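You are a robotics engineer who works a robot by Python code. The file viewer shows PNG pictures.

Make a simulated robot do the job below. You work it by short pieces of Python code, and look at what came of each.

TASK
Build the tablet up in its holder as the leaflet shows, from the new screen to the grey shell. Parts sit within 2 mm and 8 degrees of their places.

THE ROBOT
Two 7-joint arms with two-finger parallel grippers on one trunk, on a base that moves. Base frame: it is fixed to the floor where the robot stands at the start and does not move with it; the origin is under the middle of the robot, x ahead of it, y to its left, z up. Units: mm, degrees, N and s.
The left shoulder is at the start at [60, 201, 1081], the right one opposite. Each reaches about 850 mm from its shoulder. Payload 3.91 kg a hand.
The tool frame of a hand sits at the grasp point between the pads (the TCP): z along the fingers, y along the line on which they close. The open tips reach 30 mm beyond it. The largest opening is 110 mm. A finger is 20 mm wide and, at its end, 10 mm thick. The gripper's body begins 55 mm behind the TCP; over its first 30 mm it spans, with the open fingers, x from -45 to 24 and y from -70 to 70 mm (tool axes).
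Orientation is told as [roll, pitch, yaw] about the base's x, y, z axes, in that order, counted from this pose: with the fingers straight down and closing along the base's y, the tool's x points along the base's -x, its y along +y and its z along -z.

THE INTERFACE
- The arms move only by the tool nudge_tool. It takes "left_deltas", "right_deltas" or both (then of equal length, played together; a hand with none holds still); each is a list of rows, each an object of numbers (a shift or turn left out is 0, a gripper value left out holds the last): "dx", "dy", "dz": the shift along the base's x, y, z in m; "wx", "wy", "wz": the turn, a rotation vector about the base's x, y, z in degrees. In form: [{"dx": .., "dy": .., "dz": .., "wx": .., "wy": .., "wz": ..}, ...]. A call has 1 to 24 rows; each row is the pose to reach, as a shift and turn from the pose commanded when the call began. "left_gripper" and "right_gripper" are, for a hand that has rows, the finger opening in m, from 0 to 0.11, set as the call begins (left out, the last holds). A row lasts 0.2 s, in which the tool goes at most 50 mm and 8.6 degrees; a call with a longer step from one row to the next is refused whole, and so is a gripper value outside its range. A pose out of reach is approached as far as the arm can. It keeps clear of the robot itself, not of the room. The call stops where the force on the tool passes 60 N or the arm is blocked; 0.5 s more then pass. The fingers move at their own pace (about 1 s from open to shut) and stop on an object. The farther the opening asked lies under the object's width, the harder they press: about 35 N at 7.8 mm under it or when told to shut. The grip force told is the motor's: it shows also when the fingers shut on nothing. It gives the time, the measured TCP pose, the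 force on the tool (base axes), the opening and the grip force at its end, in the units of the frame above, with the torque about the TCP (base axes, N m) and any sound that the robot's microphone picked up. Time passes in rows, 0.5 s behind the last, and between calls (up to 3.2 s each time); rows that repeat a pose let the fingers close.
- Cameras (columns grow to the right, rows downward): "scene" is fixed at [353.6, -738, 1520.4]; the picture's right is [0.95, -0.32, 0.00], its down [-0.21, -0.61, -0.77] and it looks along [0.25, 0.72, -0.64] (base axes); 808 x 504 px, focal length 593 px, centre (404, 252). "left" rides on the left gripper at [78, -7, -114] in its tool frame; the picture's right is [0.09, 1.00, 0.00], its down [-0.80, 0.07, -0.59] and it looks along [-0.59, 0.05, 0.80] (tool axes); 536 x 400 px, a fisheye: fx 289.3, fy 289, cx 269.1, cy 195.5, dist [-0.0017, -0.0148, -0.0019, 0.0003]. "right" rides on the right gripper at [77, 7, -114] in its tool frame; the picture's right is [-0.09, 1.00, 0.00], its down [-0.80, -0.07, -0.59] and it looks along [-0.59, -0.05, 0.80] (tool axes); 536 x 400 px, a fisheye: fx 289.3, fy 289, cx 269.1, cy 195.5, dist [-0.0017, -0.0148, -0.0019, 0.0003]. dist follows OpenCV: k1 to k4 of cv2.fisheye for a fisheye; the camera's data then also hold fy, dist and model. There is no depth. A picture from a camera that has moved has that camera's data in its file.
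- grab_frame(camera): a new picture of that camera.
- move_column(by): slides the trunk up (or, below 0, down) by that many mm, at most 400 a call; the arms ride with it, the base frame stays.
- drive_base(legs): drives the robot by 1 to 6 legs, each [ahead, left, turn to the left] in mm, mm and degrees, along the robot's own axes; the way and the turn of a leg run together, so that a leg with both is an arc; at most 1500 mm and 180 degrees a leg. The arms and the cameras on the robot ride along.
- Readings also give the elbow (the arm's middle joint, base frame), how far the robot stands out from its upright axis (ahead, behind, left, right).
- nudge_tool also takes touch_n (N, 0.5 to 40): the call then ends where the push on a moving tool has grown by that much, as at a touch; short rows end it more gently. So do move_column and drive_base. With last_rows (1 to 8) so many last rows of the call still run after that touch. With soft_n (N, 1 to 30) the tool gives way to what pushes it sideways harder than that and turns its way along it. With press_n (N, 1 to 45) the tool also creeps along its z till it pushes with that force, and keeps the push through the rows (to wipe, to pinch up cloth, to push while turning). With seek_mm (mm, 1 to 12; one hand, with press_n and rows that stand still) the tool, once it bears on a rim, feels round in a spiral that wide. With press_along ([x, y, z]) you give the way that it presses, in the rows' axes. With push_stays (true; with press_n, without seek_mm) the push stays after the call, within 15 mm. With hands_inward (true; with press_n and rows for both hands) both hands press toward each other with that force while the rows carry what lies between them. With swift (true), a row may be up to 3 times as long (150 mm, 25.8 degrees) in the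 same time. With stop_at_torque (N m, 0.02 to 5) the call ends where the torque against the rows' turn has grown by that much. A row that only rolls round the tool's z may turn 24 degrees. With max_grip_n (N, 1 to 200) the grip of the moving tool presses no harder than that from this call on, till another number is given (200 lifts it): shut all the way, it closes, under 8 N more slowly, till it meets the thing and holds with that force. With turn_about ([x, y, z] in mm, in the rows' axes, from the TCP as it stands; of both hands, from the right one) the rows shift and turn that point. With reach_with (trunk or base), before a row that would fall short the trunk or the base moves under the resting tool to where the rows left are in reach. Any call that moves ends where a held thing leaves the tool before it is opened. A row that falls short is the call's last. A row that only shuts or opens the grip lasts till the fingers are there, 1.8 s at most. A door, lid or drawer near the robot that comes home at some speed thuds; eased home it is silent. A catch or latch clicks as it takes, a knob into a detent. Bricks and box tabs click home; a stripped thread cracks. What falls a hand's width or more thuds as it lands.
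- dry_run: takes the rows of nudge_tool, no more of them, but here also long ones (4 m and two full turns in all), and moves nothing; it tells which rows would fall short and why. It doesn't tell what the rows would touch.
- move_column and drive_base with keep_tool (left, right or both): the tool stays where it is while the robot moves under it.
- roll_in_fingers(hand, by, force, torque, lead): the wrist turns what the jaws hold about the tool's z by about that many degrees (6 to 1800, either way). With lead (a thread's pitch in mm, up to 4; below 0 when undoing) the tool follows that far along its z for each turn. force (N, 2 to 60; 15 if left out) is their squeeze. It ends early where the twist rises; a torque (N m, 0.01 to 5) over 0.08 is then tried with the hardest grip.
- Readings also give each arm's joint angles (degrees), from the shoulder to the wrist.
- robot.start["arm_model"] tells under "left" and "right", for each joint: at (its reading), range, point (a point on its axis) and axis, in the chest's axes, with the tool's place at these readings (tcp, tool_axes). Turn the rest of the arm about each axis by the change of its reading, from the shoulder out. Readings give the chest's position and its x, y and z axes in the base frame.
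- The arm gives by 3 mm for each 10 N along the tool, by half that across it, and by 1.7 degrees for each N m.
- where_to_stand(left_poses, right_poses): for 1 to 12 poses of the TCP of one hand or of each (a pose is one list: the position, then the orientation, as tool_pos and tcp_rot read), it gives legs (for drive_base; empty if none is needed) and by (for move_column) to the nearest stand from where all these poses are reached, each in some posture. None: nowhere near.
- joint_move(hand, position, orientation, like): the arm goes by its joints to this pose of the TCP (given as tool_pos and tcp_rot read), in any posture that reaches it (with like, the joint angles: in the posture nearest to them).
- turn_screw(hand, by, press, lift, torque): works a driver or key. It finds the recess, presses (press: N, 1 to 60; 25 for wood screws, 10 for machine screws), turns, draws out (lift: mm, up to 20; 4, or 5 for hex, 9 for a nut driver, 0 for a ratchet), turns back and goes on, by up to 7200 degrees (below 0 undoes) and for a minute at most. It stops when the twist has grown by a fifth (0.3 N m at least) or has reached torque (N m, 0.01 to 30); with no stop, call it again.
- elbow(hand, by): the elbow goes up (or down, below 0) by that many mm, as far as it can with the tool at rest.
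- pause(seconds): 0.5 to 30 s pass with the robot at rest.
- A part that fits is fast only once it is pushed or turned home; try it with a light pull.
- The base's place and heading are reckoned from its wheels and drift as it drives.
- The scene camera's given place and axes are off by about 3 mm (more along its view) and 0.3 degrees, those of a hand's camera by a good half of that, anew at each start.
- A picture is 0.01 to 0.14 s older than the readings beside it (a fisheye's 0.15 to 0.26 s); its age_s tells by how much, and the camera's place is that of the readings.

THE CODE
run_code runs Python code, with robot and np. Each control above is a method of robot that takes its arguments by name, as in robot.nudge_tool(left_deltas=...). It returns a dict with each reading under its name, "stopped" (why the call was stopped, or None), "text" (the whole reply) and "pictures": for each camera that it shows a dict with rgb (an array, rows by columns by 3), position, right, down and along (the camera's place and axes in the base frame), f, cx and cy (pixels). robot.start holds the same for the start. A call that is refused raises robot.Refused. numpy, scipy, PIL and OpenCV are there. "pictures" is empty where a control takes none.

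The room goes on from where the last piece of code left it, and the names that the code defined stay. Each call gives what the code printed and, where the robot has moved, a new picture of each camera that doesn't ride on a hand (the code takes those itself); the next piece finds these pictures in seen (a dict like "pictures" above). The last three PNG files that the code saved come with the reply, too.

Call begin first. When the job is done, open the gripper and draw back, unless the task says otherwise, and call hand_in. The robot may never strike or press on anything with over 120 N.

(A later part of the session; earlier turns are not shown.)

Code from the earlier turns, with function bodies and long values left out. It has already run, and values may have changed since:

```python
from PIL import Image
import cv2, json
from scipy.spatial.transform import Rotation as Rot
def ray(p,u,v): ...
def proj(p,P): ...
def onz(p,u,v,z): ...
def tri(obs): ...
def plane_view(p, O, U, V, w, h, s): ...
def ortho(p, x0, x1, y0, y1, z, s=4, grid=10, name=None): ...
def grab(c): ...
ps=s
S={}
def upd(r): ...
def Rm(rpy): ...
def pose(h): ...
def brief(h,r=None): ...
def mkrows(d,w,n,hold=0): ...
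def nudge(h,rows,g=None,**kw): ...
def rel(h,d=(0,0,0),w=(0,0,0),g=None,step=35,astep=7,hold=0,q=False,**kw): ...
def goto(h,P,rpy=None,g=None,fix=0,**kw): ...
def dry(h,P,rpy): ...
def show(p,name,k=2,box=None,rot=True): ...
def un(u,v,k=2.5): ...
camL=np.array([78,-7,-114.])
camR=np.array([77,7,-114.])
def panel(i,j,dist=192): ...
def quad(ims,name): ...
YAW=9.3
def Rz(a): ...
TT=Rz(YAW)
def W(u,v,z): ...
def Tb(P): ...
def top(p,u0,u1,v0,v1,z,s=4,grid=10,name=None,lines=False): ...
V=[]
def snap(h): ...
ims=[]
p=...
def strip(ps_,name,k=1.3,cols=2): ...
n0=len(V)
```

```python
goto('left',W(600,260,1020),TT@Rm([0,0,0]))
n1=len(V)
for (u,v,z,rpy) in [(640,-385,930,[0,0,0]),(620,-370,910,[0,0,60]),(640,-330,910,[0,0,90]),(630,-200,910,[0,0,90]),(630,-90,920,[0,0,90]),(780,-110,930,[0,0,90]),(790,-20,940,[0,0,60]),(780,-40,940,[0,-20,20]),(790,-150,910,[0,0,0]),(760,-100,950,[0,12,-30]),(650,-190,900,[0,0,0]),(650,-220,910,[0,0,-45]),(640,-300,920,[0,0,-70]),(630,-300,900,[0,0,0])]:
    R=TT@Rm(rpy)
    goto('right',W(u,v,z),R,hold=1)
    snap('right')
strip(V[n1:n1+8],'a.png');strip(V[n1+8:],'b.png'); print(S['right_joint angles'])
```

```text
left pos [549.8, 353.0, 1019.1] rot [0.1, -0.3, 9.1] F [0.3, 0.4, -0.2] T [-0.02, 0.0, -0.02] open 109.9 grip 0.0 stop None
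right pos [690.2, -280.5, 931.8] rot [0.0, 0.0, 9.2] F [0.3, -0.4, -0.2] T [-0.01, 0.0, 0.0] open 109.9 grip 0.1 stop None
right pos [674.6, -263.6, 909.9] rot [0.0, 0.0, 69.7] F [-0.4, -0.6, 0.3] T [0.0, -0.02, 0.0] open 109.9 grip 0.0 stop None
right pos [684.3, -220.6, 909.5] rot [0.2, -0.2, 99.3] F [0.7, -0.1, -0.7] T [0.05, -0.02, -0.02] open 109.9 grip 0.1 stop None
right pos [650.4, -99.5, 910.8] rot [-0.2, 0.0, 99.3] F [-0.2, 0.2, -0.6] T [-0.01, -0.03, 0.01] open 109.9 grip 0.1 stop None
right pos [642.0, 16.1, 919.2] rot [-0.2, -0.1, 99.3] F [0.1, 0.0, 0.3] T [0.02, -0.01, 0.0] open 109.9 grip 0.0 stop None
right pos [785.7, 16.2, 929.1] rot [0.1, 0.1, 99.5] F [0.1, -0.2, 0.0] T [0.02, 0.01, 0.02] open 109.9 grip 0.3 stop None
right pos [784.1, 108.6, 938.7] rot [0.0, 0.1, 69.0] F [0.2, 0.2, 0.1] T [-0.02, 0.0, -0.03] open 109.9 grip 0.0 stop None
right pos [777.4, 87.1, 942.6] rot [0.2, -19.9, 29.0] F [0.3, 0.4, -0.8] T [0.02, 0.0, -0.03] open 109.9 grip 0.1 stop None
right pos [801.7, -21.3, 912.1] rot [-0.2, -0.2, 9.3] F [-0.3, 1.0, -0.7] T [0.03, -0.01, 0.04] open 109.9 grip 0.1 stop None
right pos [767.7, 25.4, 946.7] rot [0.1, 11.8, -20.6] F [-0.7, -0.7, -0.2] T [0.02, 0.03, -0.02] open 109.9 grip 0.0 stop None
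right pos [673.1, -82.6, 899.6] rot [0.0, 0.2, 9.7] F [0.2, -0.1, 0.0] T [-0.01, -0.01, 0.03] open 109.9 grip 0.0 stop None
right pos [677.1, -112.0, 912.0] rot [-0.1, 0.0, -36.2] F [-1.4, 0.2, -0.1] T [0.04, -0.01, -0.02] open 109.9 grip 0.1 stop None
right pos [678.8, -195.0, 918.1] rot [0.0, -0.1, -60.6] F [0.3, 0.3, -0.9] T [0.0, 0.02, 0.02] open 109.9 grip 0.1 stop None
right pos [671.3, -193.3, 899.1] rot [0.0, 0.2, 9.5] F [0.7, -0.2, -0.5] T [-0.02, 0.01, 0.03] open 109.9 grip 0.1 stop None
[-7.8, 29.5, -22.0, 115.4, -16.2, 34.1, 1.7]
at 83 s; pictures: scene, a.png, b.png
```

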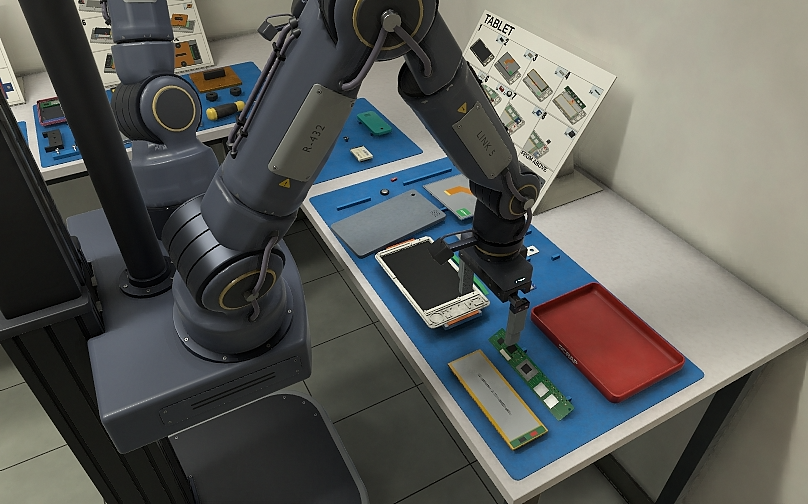

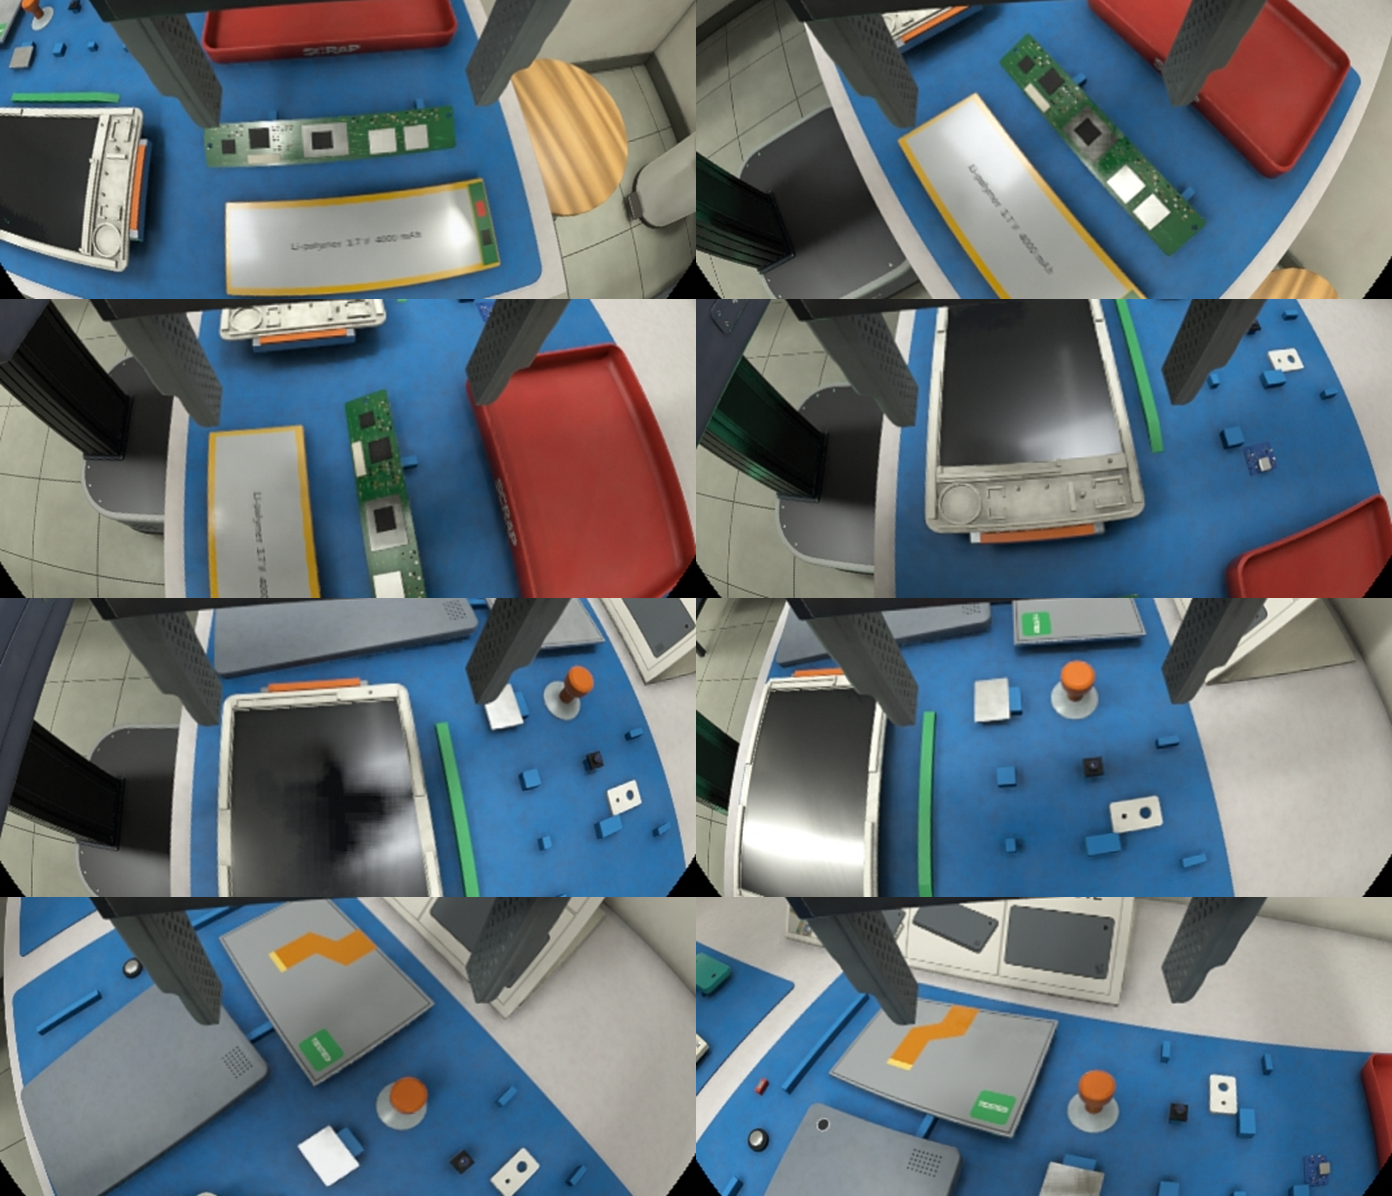

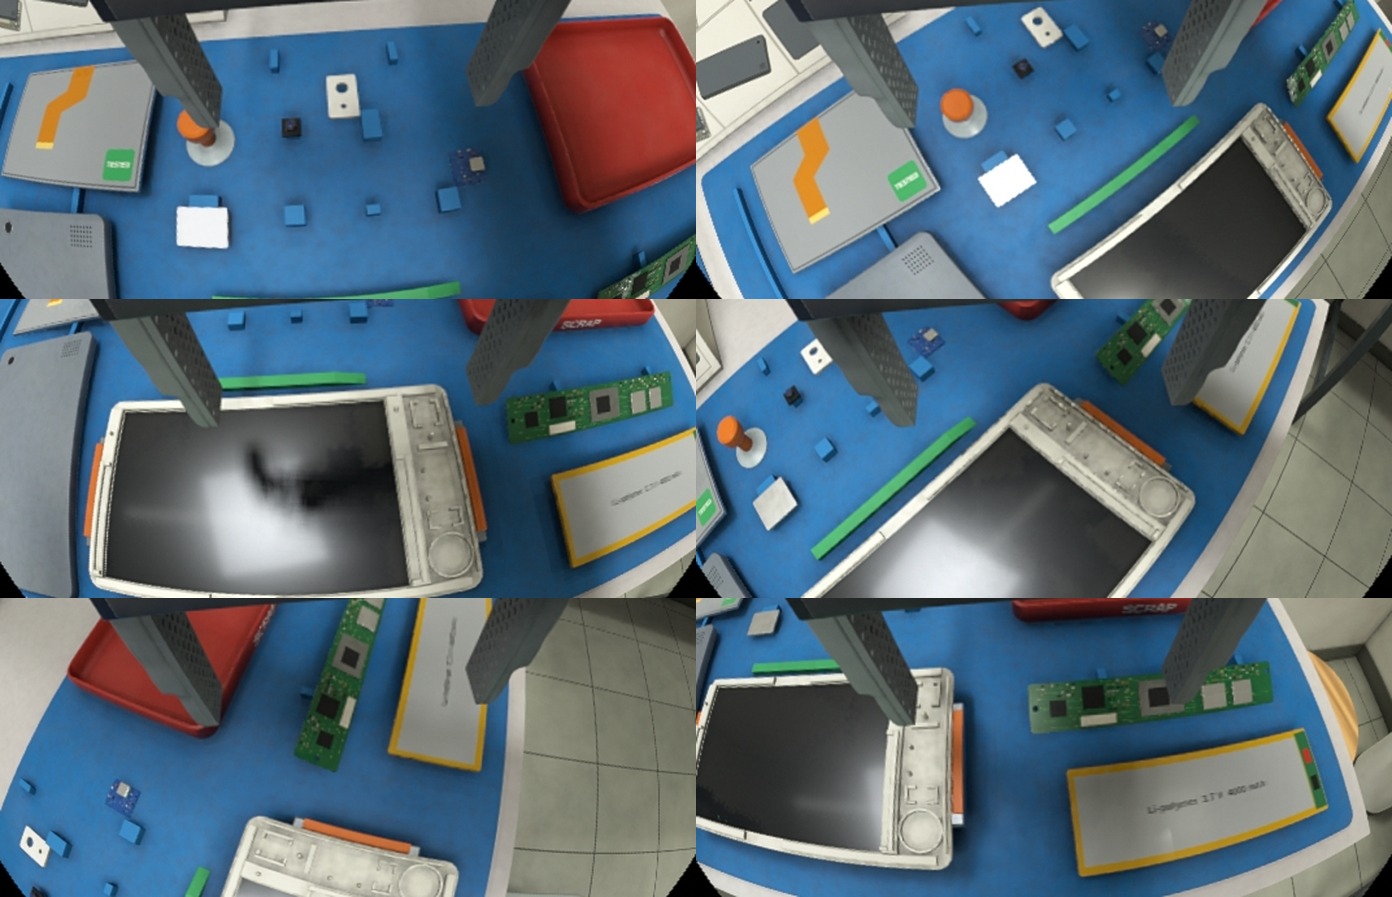

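```python
from scipy.optimize import least_squares
def mkmask(hand):
    m=np.ones((400,536),np.uint8)
    polys=[[(190,0),(385,0),(445,145),(422,222),(380,220),(300,140)],[(965,45),(1140,60),(1030,205),(948,262),(910,260),(900,185)],[(190,0),(1190,0),(1185,75),(970,60),(500,22)]]
    for pl_ in polys:
        q=np.array([(536-x/2.5,230-y/2.5) for x,y in pl_])
        if hand=='right': q[:,0]=538-q[:,0]
        cv2.fillPoly(m,[q.round().astype(np.int32)],0)
    m[226:]=0
    yy,xx=np.mgrid[:400,:536]; m[np.hypot(xx-269,yy-195)>285]=0; m[:2]=0;m[:,:2]=0;m[:,-2:]=0
    return cv2.erode(m,np.ones((5,5),np.uint8))
MASK={h:mkmask(h) for h in('left','right')}
# check camera-in-tool consistency
for i in (1,5,9,18,22):
    p=V[i];t,R=p['tcp'];print(p['hand'],(R.T@(p['position']-t)).round(2),(R.T@p['along']).round(4),(R.T@p['right']).round(4))
Image.fromarray(np.vstack([V[3]['rgb']*(0.5+0.5*MASK['left'][...,None]),V[25]['rgb']*(0.5+0.5*MASK['right'][...,None])]).astype(np.uint8)).save('a.png')
top(V[0],520,900,-120,240,812,3.5,20,'b.png');top(V[17],520,760,-520,-160,812,3.5,20,'c.png')
```

```text
left [  77.56   -6.72 -113.85] [-0.5917  0.0524  0.8044] [ 0.0864  0.9962 -0.0012]
left [  78.68   -5.41 -112.38] [-0.5918  0.0514  0.8044] [0.0879 0.9961 0.001 ]
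left [  78.85   -6.24 -113.1 ] [-0.5901  0.0539  0.8056] [ 9.02e-02  9.96e-01 -5.00e-04]
right [  75.18    6.09 -115.7 ] [-0.592  -0.0524  0.8042] [-0.0865  0.9963  0.0011]
right [  76.66    4.99 -114.86] [-0.5927 -0.0556  0.8036] [-0.0914  0.9958  0.0016]
at 83 s; pictures: a.png, b.png, c.png
```

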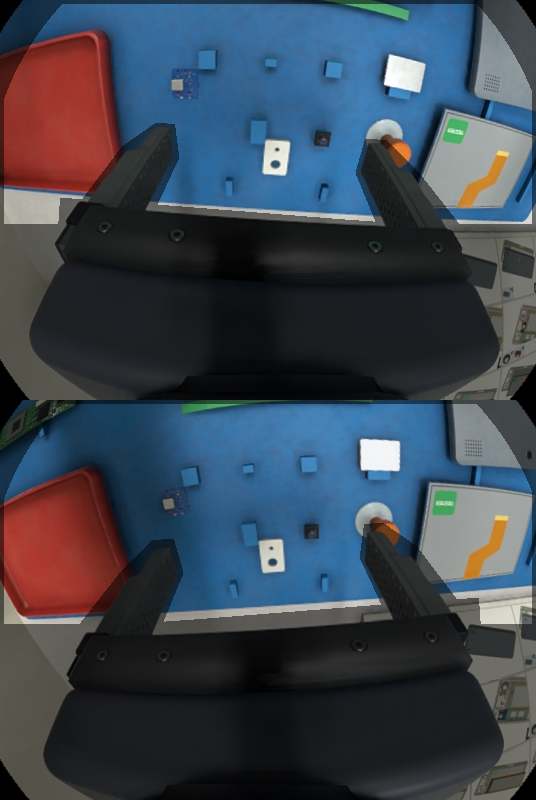

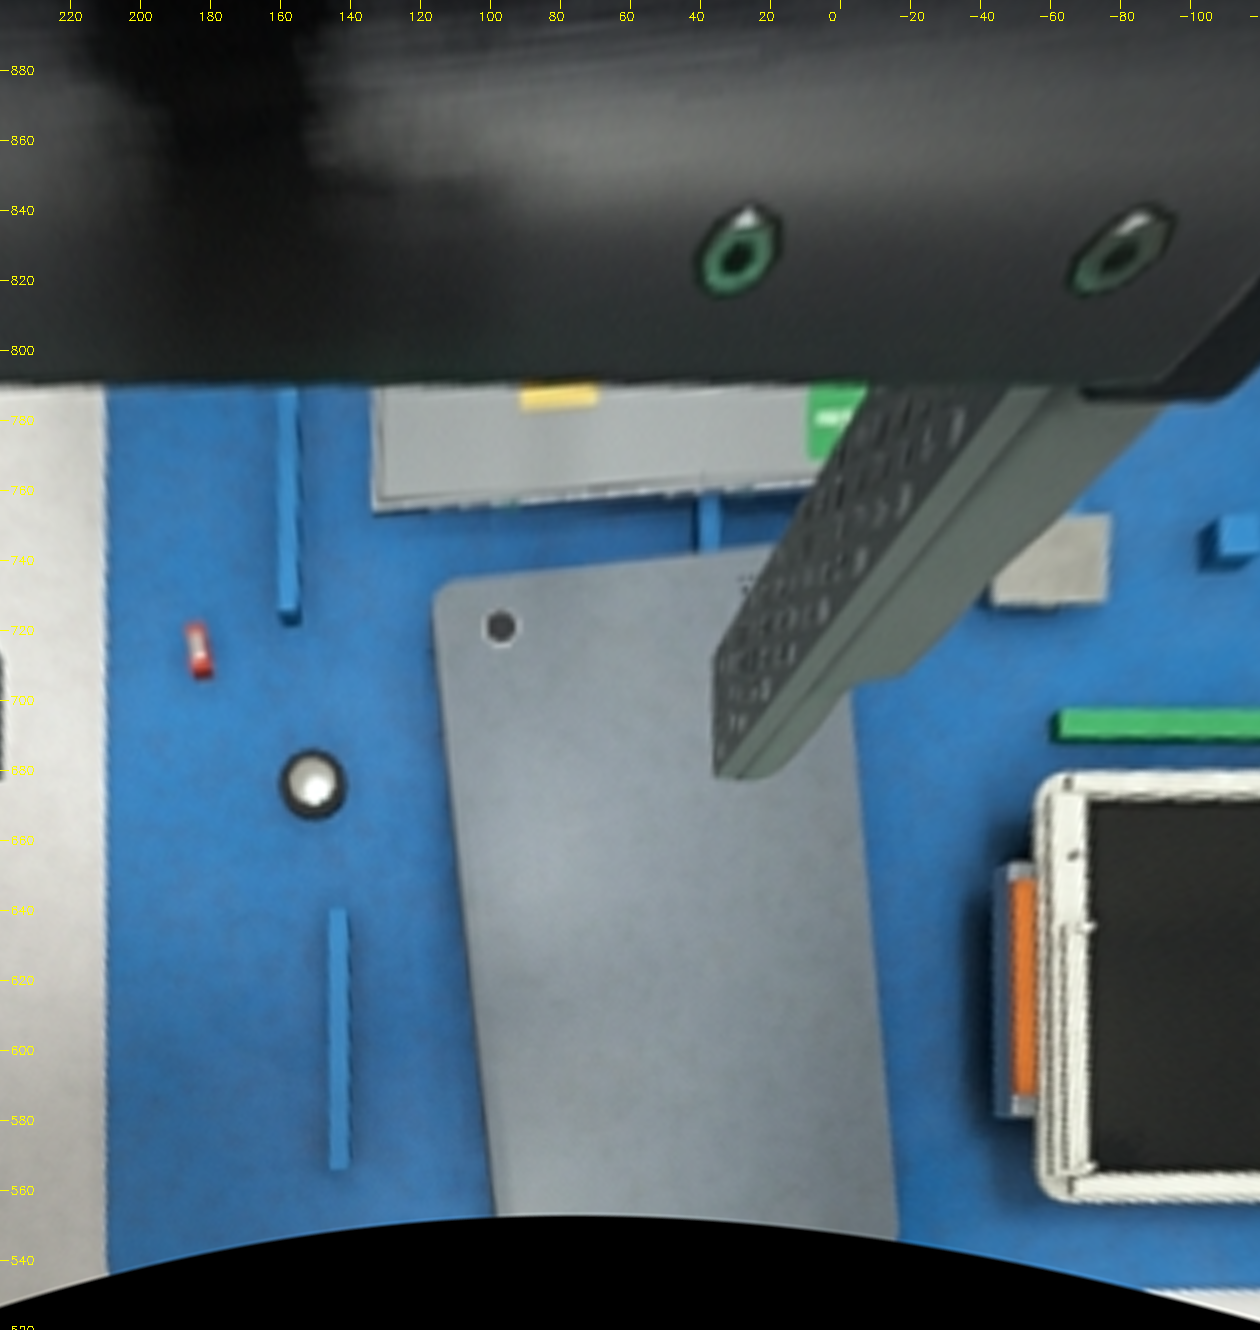

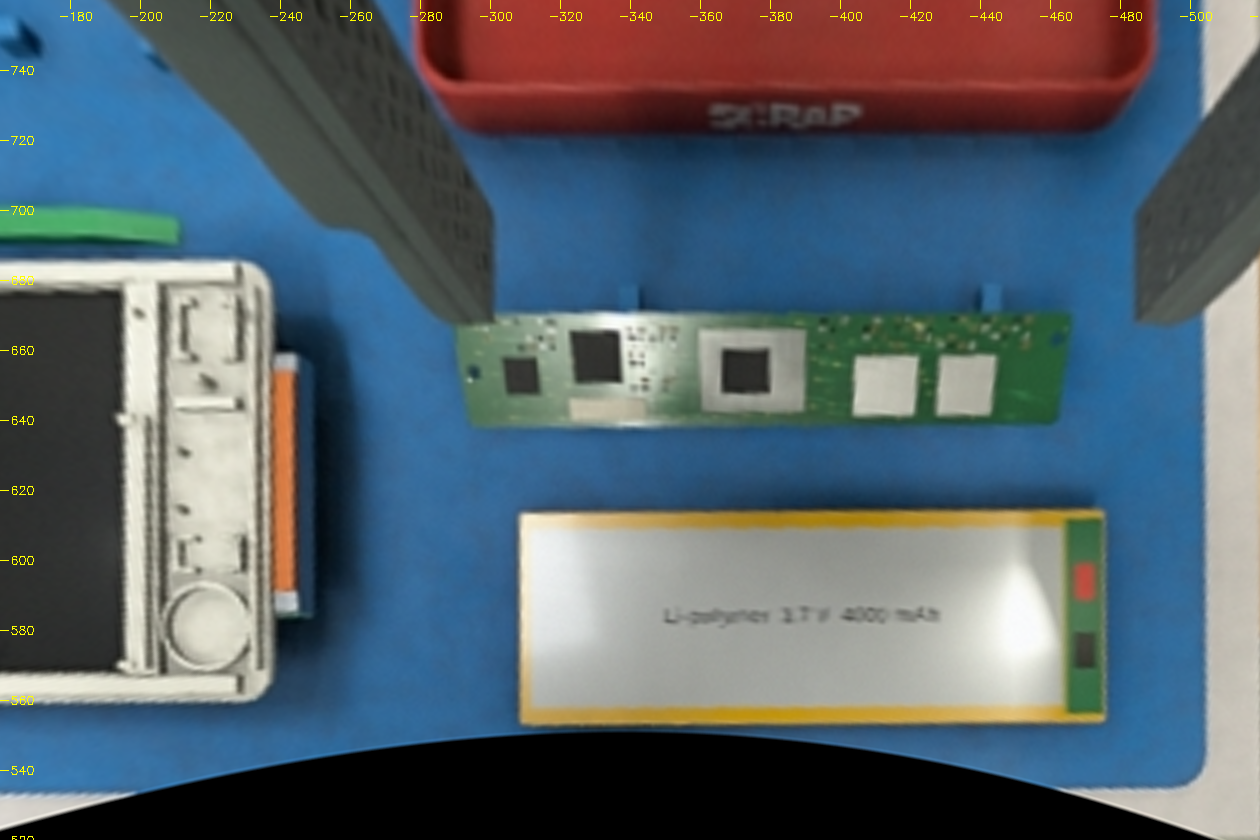

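```python
for p in V:
    p['gray']=cv2.cvtColor(p['rgb'],cv2.COLOR_RGB2GRAY).astype(np.float32)
    p['raw']={k:np.array(p[k],float).copy() for k in('position','right','down','along')}
def patch(p,X,half,s=3,col=True):
    n=int(half*s); a=np.arange(-n,n+1)/s
    A_,B_=np.meshgrid(a,a)
    P=X+A_[...,None]*(TT@[0,-1,0])+B_[...,None]*(TT@[-1,0,0])
    uv=proj(p,P).astype(np.float32)
    im=cv2.remap(p['rgb'],uv[...,0],uv[...,1],cv2.INTER_CUBIC).astype(np.float32)
    m=cv2.remap(MASK[p['hand']],uv[...,0],uv[...,1],cv2.INTER_NEAREST)
    return im,m
def match(pref,p,X,half,search,s=3):
    t,mt=patch(pref,X,half,s); im,m=patch(p,X,half+search,s)
    if m.mean()<0.3: return None
    r=cv2.matchTemplate(im,t,cv2.TM_CCOEFF_NORMED)
    j,i=np.unravel_index(r.argmax(),r.shape)
    if i in(0,r.shape[1]-1) or j in(0,r.shape[0]-1): return None
    if m[j:j+t.shape[0],i:i+t.shape[1]].min()==0: return None
    dx=(r[j,i-1]-r[j,i+1])/(2*(r[j,i-1]-2*r[j,i]+r[j,i+1])); dy=(r[j-1,i]-r[j+1,i])/(2*(r[j-1,i]-2*r[j,i]+r[j+1,i]))
    c=(r.shape[0]-1)/2
    Y=X+(i+dx-c)/s*(TT@[0,-1,0])+(j+dy-c)/s*(TT@[-1,0,0])
    return proj(p,Y),r[j,i]
top(V[1],700,900,-120,220,812,4,20,'a.png');top(V[3],700,900,-300,0,812,4,20,'b.png');top(V[4],540,720,-330,-40,830,4,20,'c.png')
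```

```text
at 83 s; pictures: a.png, b.png, c.png
```

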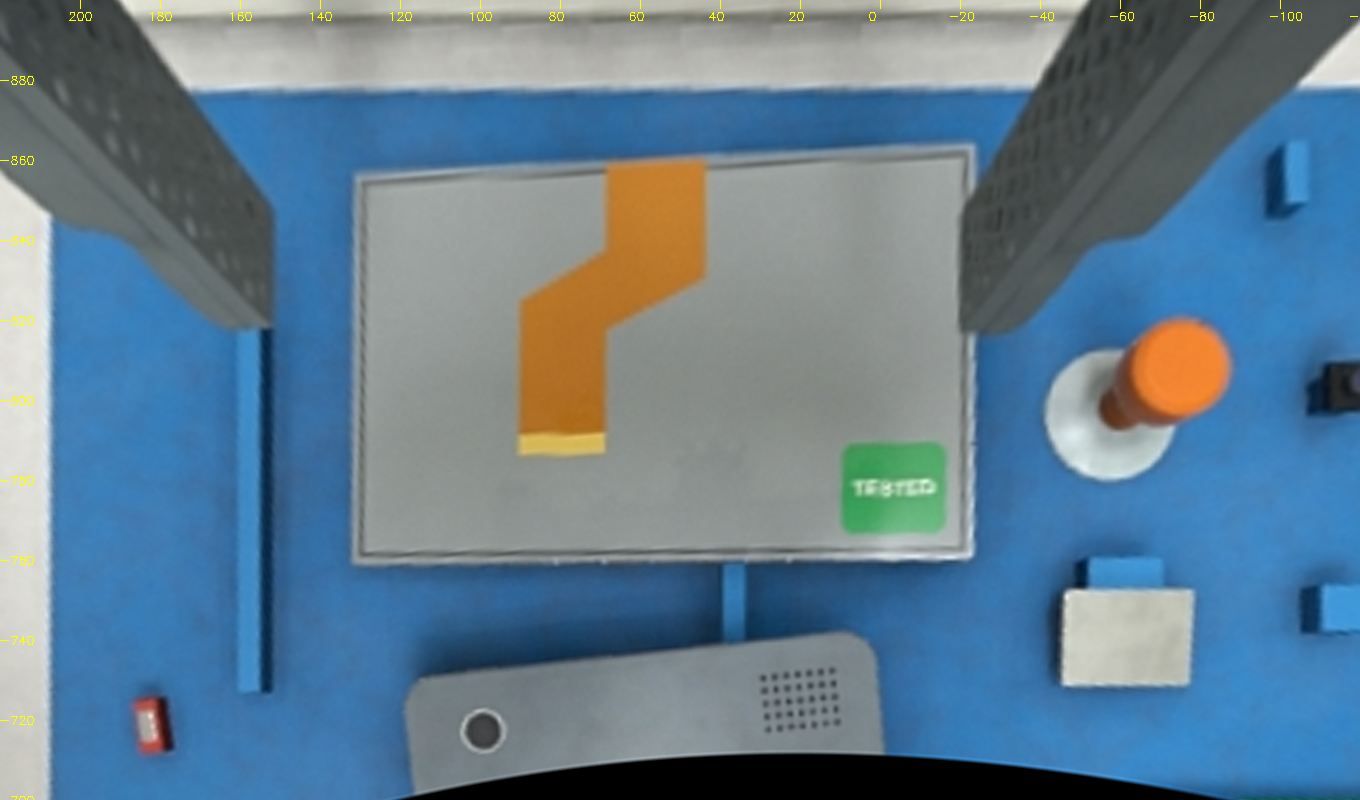

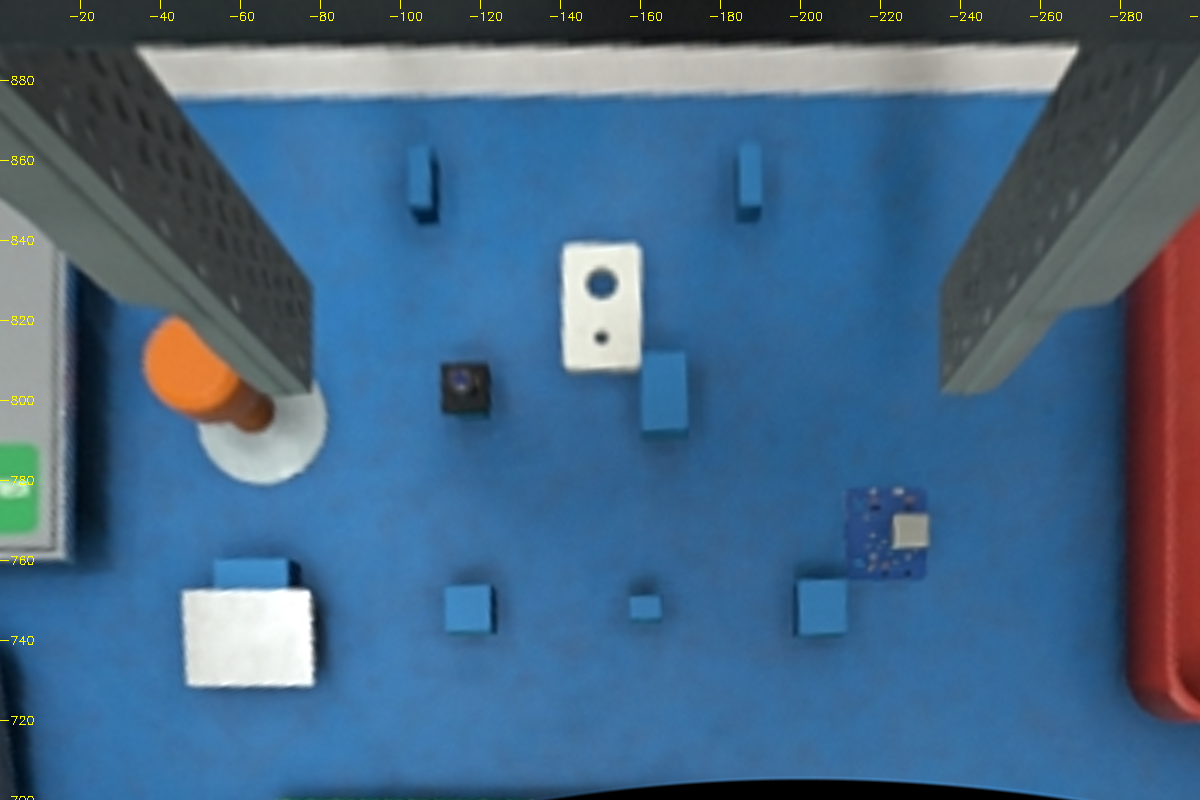

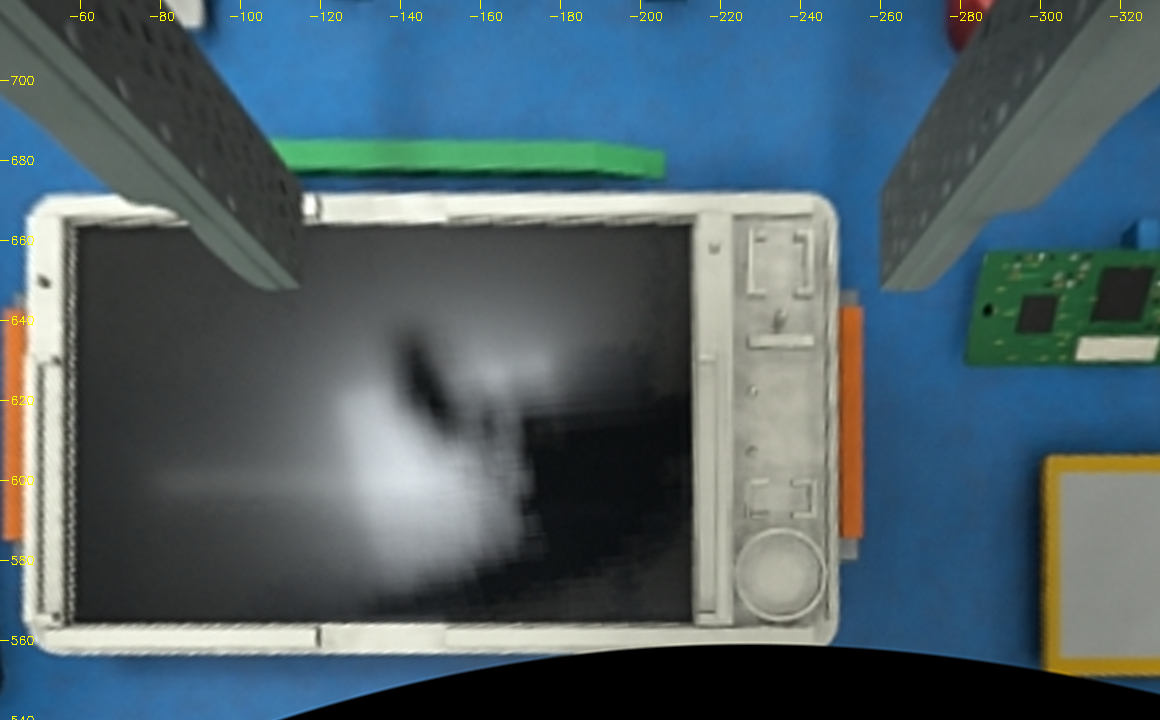

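```python
LM={ # name:(ref view,u,v,z0,half)
'lab':(1,778,-3,812,14),'flextip':(1,789,79,812,13),'flexb1':(1,825,88,812,7),'flexb2':(1,832,44,812,7),'flexb3':(1,836,68,812,6),'flextop':(1,858,56,812,14),
'scNL':(1,761,130,812,5),'scNR':(1,762,-21,812,5),'scFL':(1,855,130,812,5),'scFR':(1,862,-22,812,5),
'hole':(0,721,97,812,8),'grille':(2,None,None,None,11),'red':(1,719,182,812,8),'spk':(0,676,150,812,11),
'brk':(3,829,-150,812,7),'brk2':(3,815,-150,812,4),'brkFL':(3,838,-141,812,4),'blue':(3,767,-221,812,11),'cam':(3,803,-116,812,8),
'b1':(3,748,-117,812,7),'b2':(3,748,-161,812,5),'b3':(3,748,-205,812,7),'b4':(3,855,-105,812,9),'b5':(3,855,-187,812,9),
'shNL':(3,730,-47,812,4),'shNR':(3,730,-78,812,4),'shFL':(3,752,-46,812,4),'shFR':(3,752,-78,812,4),
'ring':(4,576,-235,830,13),'campk':(4,655,-235,830,10),'vib':(4,595,-235,830,10),'wall':(4,636,-235,830,9),'pinR':(4,658,-218,830,4),'pinL':(4,650,-51,830,4),'frFL':(4,667,-51,830,7),'frFR':(4,667,-245,830,6),'frNL':(4,562,-51,830,7),
'chip1':(17,653,-309,812,7),'chip2':(17,658,-330,812,9),'cpu':(17,654,-373,812,9),'w1':(17,650,-413,812,11),'w2':(17,650,-436,812,10),'holeL':(17,654,-295,812,4),'holeR':(17,663,-462,812,4),
'btxt':(17,584,-390,812,18),'bred':(17,594,-470,812,7),'bblk':(17,574,-470,812,7),'bFL':(17,612,-310,812,6),'bNL':(17,555,-310,812,6),
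'ribN':(0,568,143,812,5),'ribF':(0,638,143,812,5),'rib2':(1,729,157,812,6)}
LM['grille']=(1,725,20,812,12)
refuv={k:proj(V[r],W(u,v,z)) for k,(r,u,v,z,h) in LM.items()}
# init depth by sweeping
XL={}
for k,(r,u,v,z,h) in LM.items():
    best=None
    for zz in np.arange(798,845,3.):
        X=onz(V[r],*refuv[k],zz); t,_=patch(V[r],X,h,1.5); sc=[]
        for i,p in enumerate(V):
            if i==r: continue
            im,m=patch(p,X,h+2,1.5)
            if m.min()==0: continue
            sc.append(cv2.matchTemplate(im,t,cv2.TM_CCOEFF_NORMED).max())
        if len(sc)>=2:
            s_=np.mean(sc)
            if best is None or s_>best[0]: best=(s_,X,len(sc))
    if best: XL[k]=best[1]; print(k,Tb(best[1]).round(1),round(best[0],2),best[2])
```

```text
lab [777.7  -2.7 813. ] 0.38 11
flextip [790.5  79.5 807. ] 0.69 12
flexb1 [827.3  88.7 807. ] 0.82 10
flexb2 [831.5  44.1 813. ] 0.76 8
flexb3 [833.9  67.8 816. ] 0.81 9
flextop [857.4  56.  813. ] 0.74 6
scNL [761.3 130.7 810. ] 0.56 9
scNR [760.7 -18.6 819. ] 0.48 12
scFL [861.7 133.7 801. ] 0.74 8
scFR [859.4 -20.6 816. ] 0.55 10
hole [718.6  97.4 816. ] 0.52 9
grille [724.9  20.7 816. ] 0.57 10
red [718.9 184.8 807. ] 0.56 5
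spk [679.5 150.8 804. ] 0.76 2
brk [ 830.1 -149.8  810. ] 0.45 10
brk2 [ 816.  -149.8  810. ] 0.38 12
brkFL [ 837.4 -141.1  813. ] 0.67 13
blue [ 769.1 -223.2  804. ] 0.49 7
cam [ 806.5 -114.   804. ] 0.45 14
b1 [ 747.8 -117.2  813. ] 0.42 14
b2 [ 747.8 -161.   813. ] 0.39 12
b3 [ 748.9 -206.   807. ] 0.43 9
b4 [ 860.6 -102.6  804. ] 0.4 11
b5 [ 854.3 -186.9  813. ] 0.28 9
shNL [730.2 -45.8 810. ] 0.6 16
shNR [730.2 -77.1 810. ] 0.59 16
shFL [751.8 -46.6 813. ] 0.67 16
shFR [752.4 -77.1 810. ] 0.62 15
ring [ 576.1 -235.4  828. ] 0.51 8
campk [ 656.  -235.4  828. ] 0.44 9
vib [ 595.3 -235.4  828. ] 0.48 10
wall [ 637.9 -236.   825. ] 0.28 9
pinR [ 651.5 -216.5  843. ] 0.42 8
pinL [650.9 -49.4 828. ] 0.45 10
frFL [668.1 -49.4 828. ] 0.71 9
frFR [ 669.7 -246.3  825. ] 0.67 9
frNL [562.  -49.4 828. ] 0.66 7
chip1 [ 652.6 -309.3  813. ] 0.63 10
chip2 [ 657.6 -330.2  813. ] 0.55 10
cpu [ 654.8 -372.9  810. ] 0.65 7
w1 [ 649.6 -412.9  813. ] 0.7 4
w2 [ 649.6 -435.8  813. ] 0.63 4
holeL [ 653.6 -295.4  813. ] 0.41 11
holeR [ 661.2 -460.6  816. ] 0.82 3
btxt [ 583.9 -390.   813. ] 0.5 5
bred [ 596.1 -475.4  798. ] 0.02 2
bFL [ 611.8 -310.3  813. ] 0.77 9
bNL [ 555.  -310.3  813. ] 0.71 8
ribN [568.1 143.4 807. ] 0.59 6
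ribF [639.5 143.4 807. ] 0.71 4
rib2 [729.  156.5 813. ] 0.57 7
at 83 s; pictures: none, as the robot has not moved
```

```python
from scipy.sparse import lil_matrix
HE={'left':np.zeros(6),'right':np.zeros(6)}
def Rv(w): return Rot.from_rotvec(np.asarray(w,float),degrees=True).as_matrix()
def camof(p,he,dv=np.zeros(6)):
    raw=p['raw'];C=np.stack([raw['right'],raw['down'],raw['along']],1)
    u_,_,vt=np.linalg.svd(C);C=u_@vt
    pos=raw['position']+C@he[:3]+dv[:3]; C=Rv(dv[3:])@C@Rv(he[3:])
    return dict(position=pos,right=C[:,0],down=C[:,1],along=C[:,2])
def collect(search,thr):
    obs=[]
    for k,X in XL.items():
        r=LM[k][0]; X=onz(V[r],*refuv[k],X[2])
        obs.append((k,r,refuv[k]))
        for i,p in enumerate(V):
            if i==r or p.get('skip'): continue
            if ((X-p['position'])/np.linalg.norm(X-p['position']))[2]>-0.62: continue
            m=match(V[r],p,X,LM[k][4],search)
            if m and m[1]>thr: obs.append((k,i,m[0]))
    return obs
def ba(obs,sp=1.0,sr=0.15):
    ks=[k for k in XL if sum(o[0]==k for o in obs)>=3]; obs=[o for o in obs if o[0] in ks]
    nv=len(V);ki={k:i for i,k in enumerate(ks)}
    x0=np.concatenate([HE['left'],HE['right']]+[p.get('dv',np.zeros(6)) for p in V]+[XL[k] for k in ks])
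    byv=[[o for o in obs if o[1]==i] for i in range(nv)]
    idx=[np.array([ki[o[0]] for o in b],int) for b in byv]; uvs=[np.array([o[2] for o in b]).reshape(-1,2) for b in byv]
    def res(x):
        X=x[12+6*nv:].reshape(-1,3);out=[]
        for i,p in enumerate(V):
            he=x[:6] if p['hand']=='left' else x[6:12]; dv=x[12+6*i:18+6*i]
            c=dict(p);c.update(camof(p,he,dv))
            e=((proj(c,X[idx[i]])-uvs[i])/0.3).ravel()
            e=np.sign(e)*np.sqrt(4*np.log1p(e**2/4))
            out.append(e);out.append(dv/([sp]*3+[sr]*3))
        out.append(x[:12]/([3]*3+[.4]*3+[3]*3+[.4]*3))
        return np.concatenate(out)
    n=len(res(x0));J=lil_matrix((n,len(x0)),dtype=int);r_=0
    for i,p in enumerate(V):
        h0=0 if p['hand']=='left' else 6
        for j in idx[i]:
            J[r_:r_+2,h0:h0+6]=1;J[r_:r_+2,12+6*i:18+6*i]=1;J[r_:r_+2,12+6*nv+3*j:15+6*nv+3*j]=1;r_+=2
        J[r_:r_+6,12+6*i:18+6*i]=1;r_+=6
    J[r_:,:12]=1
    from scipy.optimize._numdiff import approx_derivative,group_columns
    J=J.tocsr();gr=group_columns(J)
    sol=least_squares(res,x0,jac=lambda x:approx_derivative(res,x,method='2-point',abs_step=1e-4,sparsity=(J,gr)).toarray(),max_nfev=30);x=sol.x
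    HE['left']=x[:6];HE['right']=x[6:12]
    for i,p in enumerate(V):
        p['dv']=x[12+6*i:18+6*i];p.update(camof(p,HE[p['hand']],p['dv']))
    for k in ks: XL[k]=x[12+6*nv+3*ki[k]:][:3]
    e=np.array([np.linalg.norm(proj(V[o[1]],XL[o[0]])-o[2]) for o in obs])
    print(len(obs),'median px',np.median(e).round(2),'>1px',(e>1).sum(),HE['left'].round(2),HE['right'].round(2))
    return obs,e
import time;t0=time.time()
obs,e=ba(collect(10,0.75));print(time.time()-t0)
obs,e=ba(collect(4,0.75))
obs,e=ba(collect(2,0.78))
for i,p in enumerate(V): print(i,p['hand'],sum(o[1]==i for o in obs),p['dv'].round(2),(p['tcp'][0]+p['tcp'][1]@(camL if p['hand']=='left' else camR)-p['raw']['position']).round(1))
for k in XL: print(k,Tb(XL[k]).round(1),sum(o[0]==k for o in obs),np.round(np.median([x for x,o in zip(e,obs) if o[0]==k] or [9]),2))
```

```text
350 median px 0.15 >1px 15 [-0.43  3.49  3.3  -0.21  0.13  0.12] [ 0.99 -1.4   2.6  -0.3   0.1  -0.1 ]
17.69243550300598
360 median px 0.15 >1px 13 [-0.48  3.33  3.4  -0.22  0.14  0.1 ] [ 0.9  -1.51  2.62 -0.31  0.12 -0.11]
330 median px 0.14 >1px 6 [-0.47  3.18  3.7  -0.22  0.14  0.09] [ 0.95 -1.55  2.94 -0.28  0.1  -0.11]
0 left 5 [-0.57  0.16  0.46 -0.03  0.02 -0.03] [ 0.9 -0.8 -0.1]
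1 left 21 [ 0.25  0.4  -0.64 -0.07 -0.    0.2 ] [-0.4 -0.3  0.1]
2 left 15 [-1.29 -1.98  1.39  0.01  0.07  0.1 ] [-0.5 -3.2  0.7]
3 left 18 [ 0.76 -0.81  0.12  0.01 -0.06  0.05] [ 0.2 -1.2  1.7]
4 left 9 [ 0.14 -0.1  -0.84 -0.02 -0.03  0.2 ] [-0.4 -2.3 -0.8]
5 left 7 [ 0.76 -0.08  1.04 -0.1  -0.05  0.08] [ 0.9 -1.5  1.6]
6 left 6 [ 0.23 -1.78  0.17  0.    0.02  0.08] [0.7 0.2 1.4]
7 left 12 [ 1.02  0.77 -0.66 -0.04 -0.06  0.05] [ 0.5 -1.6 -0.3]
8 left 12 [ 1.61 -0.06 -0.1  -0.09 -0.13  0.  ] [0.5 0.1 0. ]
9 left 10 [ 0.57 -0.05 -0.29 -0.04  0.06  0.16] [-0.6 -1.   0.9]
10 left 10 [-0.03  1.03 -0.14 -0.01  0.02  0.03] [-0.  -0.2  0.2]
11 left 10 [ 0.68  0.21  0.12 -0.03 -0.09  0.09] [-0.5 -1.3  0.5]
12 left 17 [ 0.36 -1.03 -0.1   0.16 -0.1  -0.04] [ 0.3 -2.5  0.8]
13 left 16 [ 0.34  1.42 -0.21  0.37  0.2  -0.8 ] [ 0.7 -0.1 -0. ]
14 left 12 [ 0.28  0.37 -0.24 -0.07 -0.07 -0.2 ] [ 0.3 -1.9 -0.4]
15 left 11 [ 0.4   0.34  0.25  0.02 -0.01  0.05] [ 0.5 -0.6  0.2]
16 left 10 [ 0.28 -0.86 -0.47 -0.1  -0.07  0.  ] [ 1.2 -2.6 -0.1]
17 right 8 [ 1.2  -0.38 -0.61 -0.08 -0.11  0.03] [-0.4 -0.9  0.1]
18 right 4 [ 0.07 -0.91 -0.25 -0.02  0.02 -0.25] [-1.5 -1.4 -1.7]
19 right 1 [-0.46 -0.07  0.05 -0.    0.04  0.02] [-3.   0.4 -0.6]
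20 right 6 [-0.84  0.41  0.71  0.07 -0.04 -0.15] [-3.1 -2.1  1. ]
21 right 10 [-0.29  0.28  0.51  0.01  0.06 -0.09] [-0.4 -2.1 -1.3]
22 right 14 [-1.13  0.98 -1.37 -0.03  0.08 -0.02] [-1.9 -0.7 -0.9]
23 right 15 [-0.66  0.83  0.47 -0.    0.06 -0.04] [-1.1  0.3 -0.4]
24 right 6 [ 0.8   1.1  -0.5   0.08 -0.06  0.38] [-0.1  1.3 -1.3]
25 right 22 [-0.92 -0.32  1.38 -0.04 -0.02 -0.01] [-1.3 -1.1  0.6]
26 right 20 [-0.98 -0.47 -0.4  -0.08  0.04  0.08] [-1.4 -0.2 -1.4]
27 right 10 [-0.14 -0.92  0.32 -0.06  0.01 -0.09] [ 0.  -0.1 -0.8]
28 right 2 [-0.16  1.6  -0.29  0.11  0.01  0.09] [0.  0.7 0.1]
29 right 8 [-2.52 -0.19 -0.52  0.    0.22  0.12] [-2.1 -0.4 -1.6]
30 right 3 [ 0.28  0.12  0.67  0.04 -0.03  0.01] [ 0.4 -0.5 -1.1]
lab [782.7  -0.9 815.3] 6 0.09
flextip [795.3  80.2 808.6] 11 0.07
flexb1 [832.3  89.5 807.6] 9 0.11
flexb2 [837.3  45.4 811.6] 8 0.13
flexb3 [842.3  69.4 809.1] 9 0.2
flextop [863.8  57.1 810.8] 6 0.11
scNL [767.8 133.  804.2] 9 0.14
scNR [766.8 -17.9 816.8] 12 0.12
scFL [864.4 133.3 804.4] 6 0.05
scFR [863.9 -18.3 817.1] 8 0.2
hole [723.   98.6 817.1] 9 0.18
grille [730.8  21.8 816.8] 10 0.12
red [724.3 185.3 805.6] 5 0.17
spk [684.2 151.7 804.7] 3 0.19
brk [ 839.7 -149.6  804. ] 13 0.15
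brk2 [ 825.2 -149.7  804. ] 14 0.08
brkFL [ 848.9 -140.3  804.1] 13 0.08
blue [ 775.3 -223.2  804.1] 8 0.22
cam [ 810.2 -115.8  810. ] 11 0.21
b1 [ 754.6 -117.   809.7] 5 0.08
b2 [ 754.5 -161.4  810.7] 6 0.21
b3 [ 754.7 -205.5  809.4] 9 0.22
b4 [ 864.2 -104.   807.5] 4 0.19
b5 [ 863.1 -187.4  809.1] 5 0.15
shNL [736.2 -45.8 808.8] 14 0.18
shNR [736.4 -77.3 808.8] 15 0.14
shFL [758.5 -45.6 810.4] 13 0.17
shFR [758.4 -77.8 810.6] 15 0.16
ring [ 581.6 -234.   830.7] 0 9.0
campk [ 656.  -235.4  828. ] 0 9.0
vib [ 595.3 -235.4  828. ] 0 9.0
wall [ 637.9 -236.   825. ] 0 9.0
pinR [ 662.5 -217.   831. ] 9 0.15
pinL [654.2 -51.6 830.5] 7 0.13
frFL [672.3 -50.3 828.7] 7 0.21
frFR [ 672.8 -244.4  828.4] 11 0.27
frNL [567.  -51.1 828.9] 5 0.17
chip1 [ 655.7 -309.2  809.4] 4 0.15
chip2 [ 659.  -330.6  813.2] 0 9.0
cpu [ 656.3 -372.8  810.5] 6 0.15
w1 [ 653.2 -412.7  809.1] 4 0.11
w2 [ 653.3 -435.6  809.8] 3 0.35
holeL [ 653.6 -295.4  813. ] 0 9.0
holeR [ 665.5 -461.3  811.6] 0 9.0
btxt [ 583.9 -390.   813. ] 0 9.0
bred [ 596.1 -475.4  798. ] 0 9.0
bFL [ 614.  -311.2  812.2] 9 0.14
bNL [ 558.1 -311.4  812.3] 4 0.08
ribN [568.1 143.4 807. ] 0 9.0
ribF [644.  144.2 809.1] 0 9.0
rib2 [734.7 159.  807.6] 5 0.16
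at 83 s; pictures: none, as the robot has not moved
```

```python
TC={}
for h in('left','right'):
    ps_=[p for p in V if p['hand']==h]
    pos=np.mean([p['tcp'][1].T@(p['raw']['position']-p['tcp'][0]) for p in ps_],0)
    C=np.mean([p['tcp'][1].T@np.stack([p['raw'][k] for k in('right','down','along')],1) for p in ps_],0)
    print(h,pos.round(2),C.round(4).T)
    c=dict(ps_[0]);c['raw']=dict(position=pos,right=C[:,0],down=C[:,1],along=C[:,2]);c.update(camof(c,HE[h]));TC[h]=c
    print(' corrected',c['position'].round(2))
    med=np.median([p['rgb'] for p in ps_],0).astype(np.uint8)
    k=8;tiles=[]
    for sg in(1,-1):
        pts=np.array([[10,55*sg,30],[-10,55*sg,30],[10,65*sg,30],[10,55*sg,0],[-10,55*sg,0]],float)
        uv=proj(c,pts);x0,y0=(uv[:2].mean(0)-[42,30]).astype(int)
        t=cv2.resize(med[y0:y0+75,x0:x0+84],None,fx=k,fy=k,interpolation=cv2.INTER_CUBIC)
        c2=dict(c);c2.update(camof(c,np.zeros(6)))
        for cc,col in((c,(255,0,0)),(c2,(255,255,0))):
            for q in proj(cc,pts): cv2.circle(t,tuple(((q-[x0,y0]+.5)*k-.5).round().astype(int).tolist()),3,col,-1)
        tiles.append(t)
    Image.fromarray(np.hstack(tiles)).save(h+'.png')
```

```text
left [  78.05   -6.03 -113.62] [[ 8.840e-02  9.961e-01  4.000e-04]
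 [-8.011e-01  7.130e-02 -5.942e-01]
 [-5.919e-01  5.220e-02  8.043e-01]]
 corrected [  73.26   -6.08 -112.54]
right [  76.38    6.46 -114.69] [[-8.750e-02  9.962e-01 -1.000e-04]
 [-8.010e-01 -7.040e-02 -5.945e-01]
 [-5.922e-01 -5.200e-02  8.041e-01]]
 corrected [  75.8     7.36 -111.4 ]
at 83 s; pictures: left.png, right.png
```

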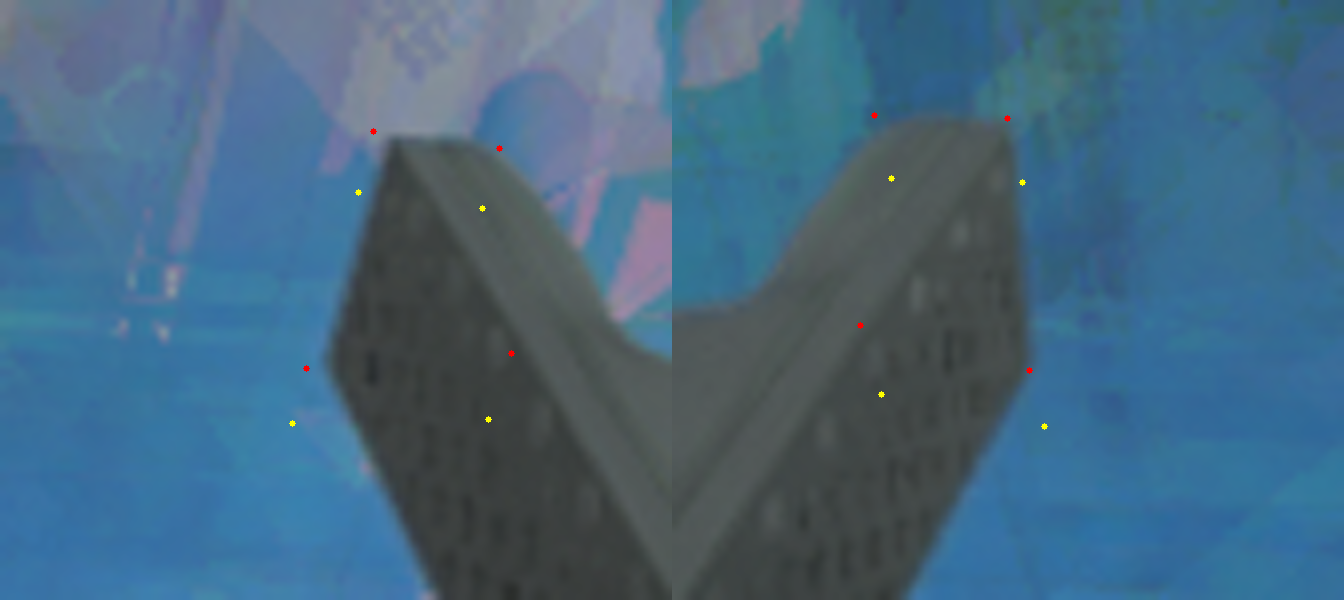

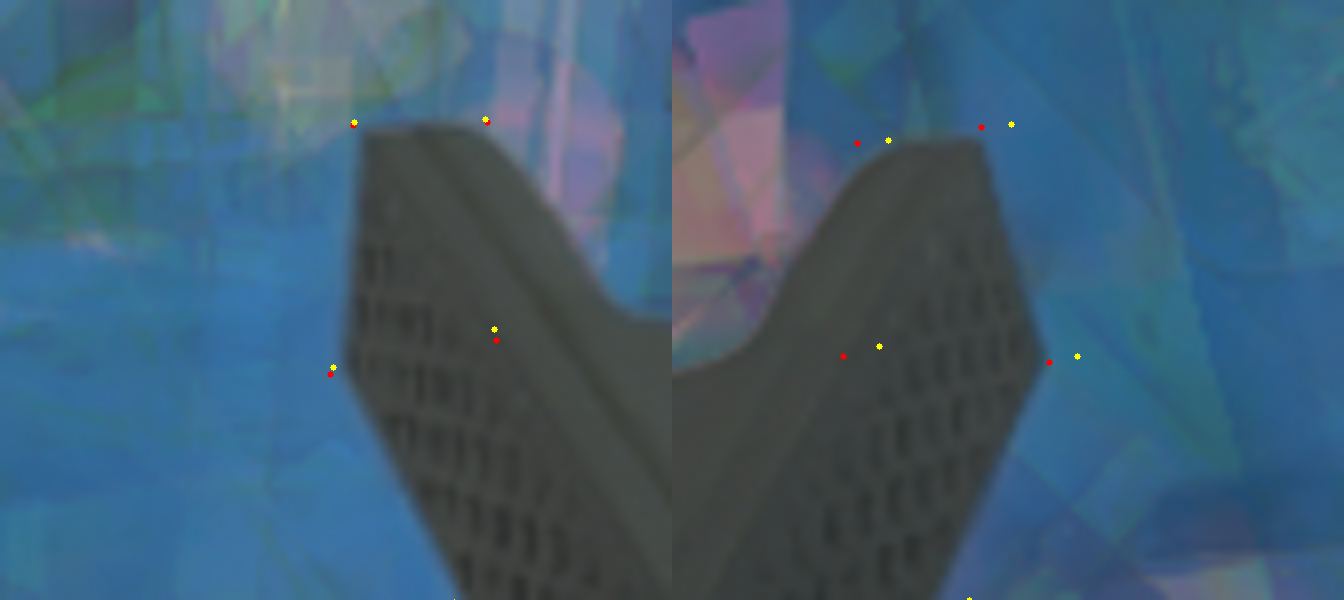

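```python
def snap(h,keep=True):
    p=grab(h); p['tcp']=pose(h); p['hand']=h; p['open']=S[h+'_opening']
    p['raw']={k:np.array(p[k],float).copy() for k in('position','right','down','along')}
    p.update(camof(p,HE[h]))
    if keep: V.append(p)
    return p
def G(h,u,v,z,rpy=None,**kw):
    kw.setdefault('hold',1)
    return goto(h,W(u,v,z),None if rpy is None else TT@Rm(rpy),**kw)
def persp(p,C,fov,n=900,asp=1.0):
    # virtual pinhole view aimed at point C, upright
    d=np.array(C)-p['position'];L=np.linalg.norm(d);d/=L
    r=-np.array(p['right']);r=np.cross(d,[0,0,1]) if abs(d[2])<0.9 else r-(r@d)*d; r/=np.linalg.norm(r);dn=np.cross(d,r)
    return plane_view(p,np.array(C)-r*fov/2-dn*fov*asp/2,r,dn,fov,fov*asp,n/fov)
G('right',620,-230,900,[0,0,90])
G('right',620,-225,876,[0,0,90]);pa=snap('right')
G('right',620,-215,885,[0,-25,90],q=True)
G('right',620,-195,876,[0,-48,90]);pb=snap('right')
top(pa,555,685,-260,-195,829,10,10,'a.png')
Image.fromarray(persp(pb,W(620,-228,829),135,1400,0.5)).save('b.png')
```

```text
right pos [647.7, -126.9, 902.6] rot [0.5, 0.0, 99.2] F [0.3, -0.2, 0.4] T [0.05, 0.0, 0.01] open 109.9 grip 0.2 stop None
right pos [647.3, -121.9, 876.1] rot [-0.3, -0.1, 99.2] F [0.0, -0.4, 0.1] T [0.03, 0.0, 0.0] open 109.9 grip 0.1 stop None
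right pos [643.4, -92.6, 875.3] rot [-0.2, -48.4, 99.2] F [0.4, 0.6, -0.4] T [-0.03, 0.0, 0.01] open 109.9 grip 0.1 stop None
at 90 s; pictures: scene, a.png, b.png
```

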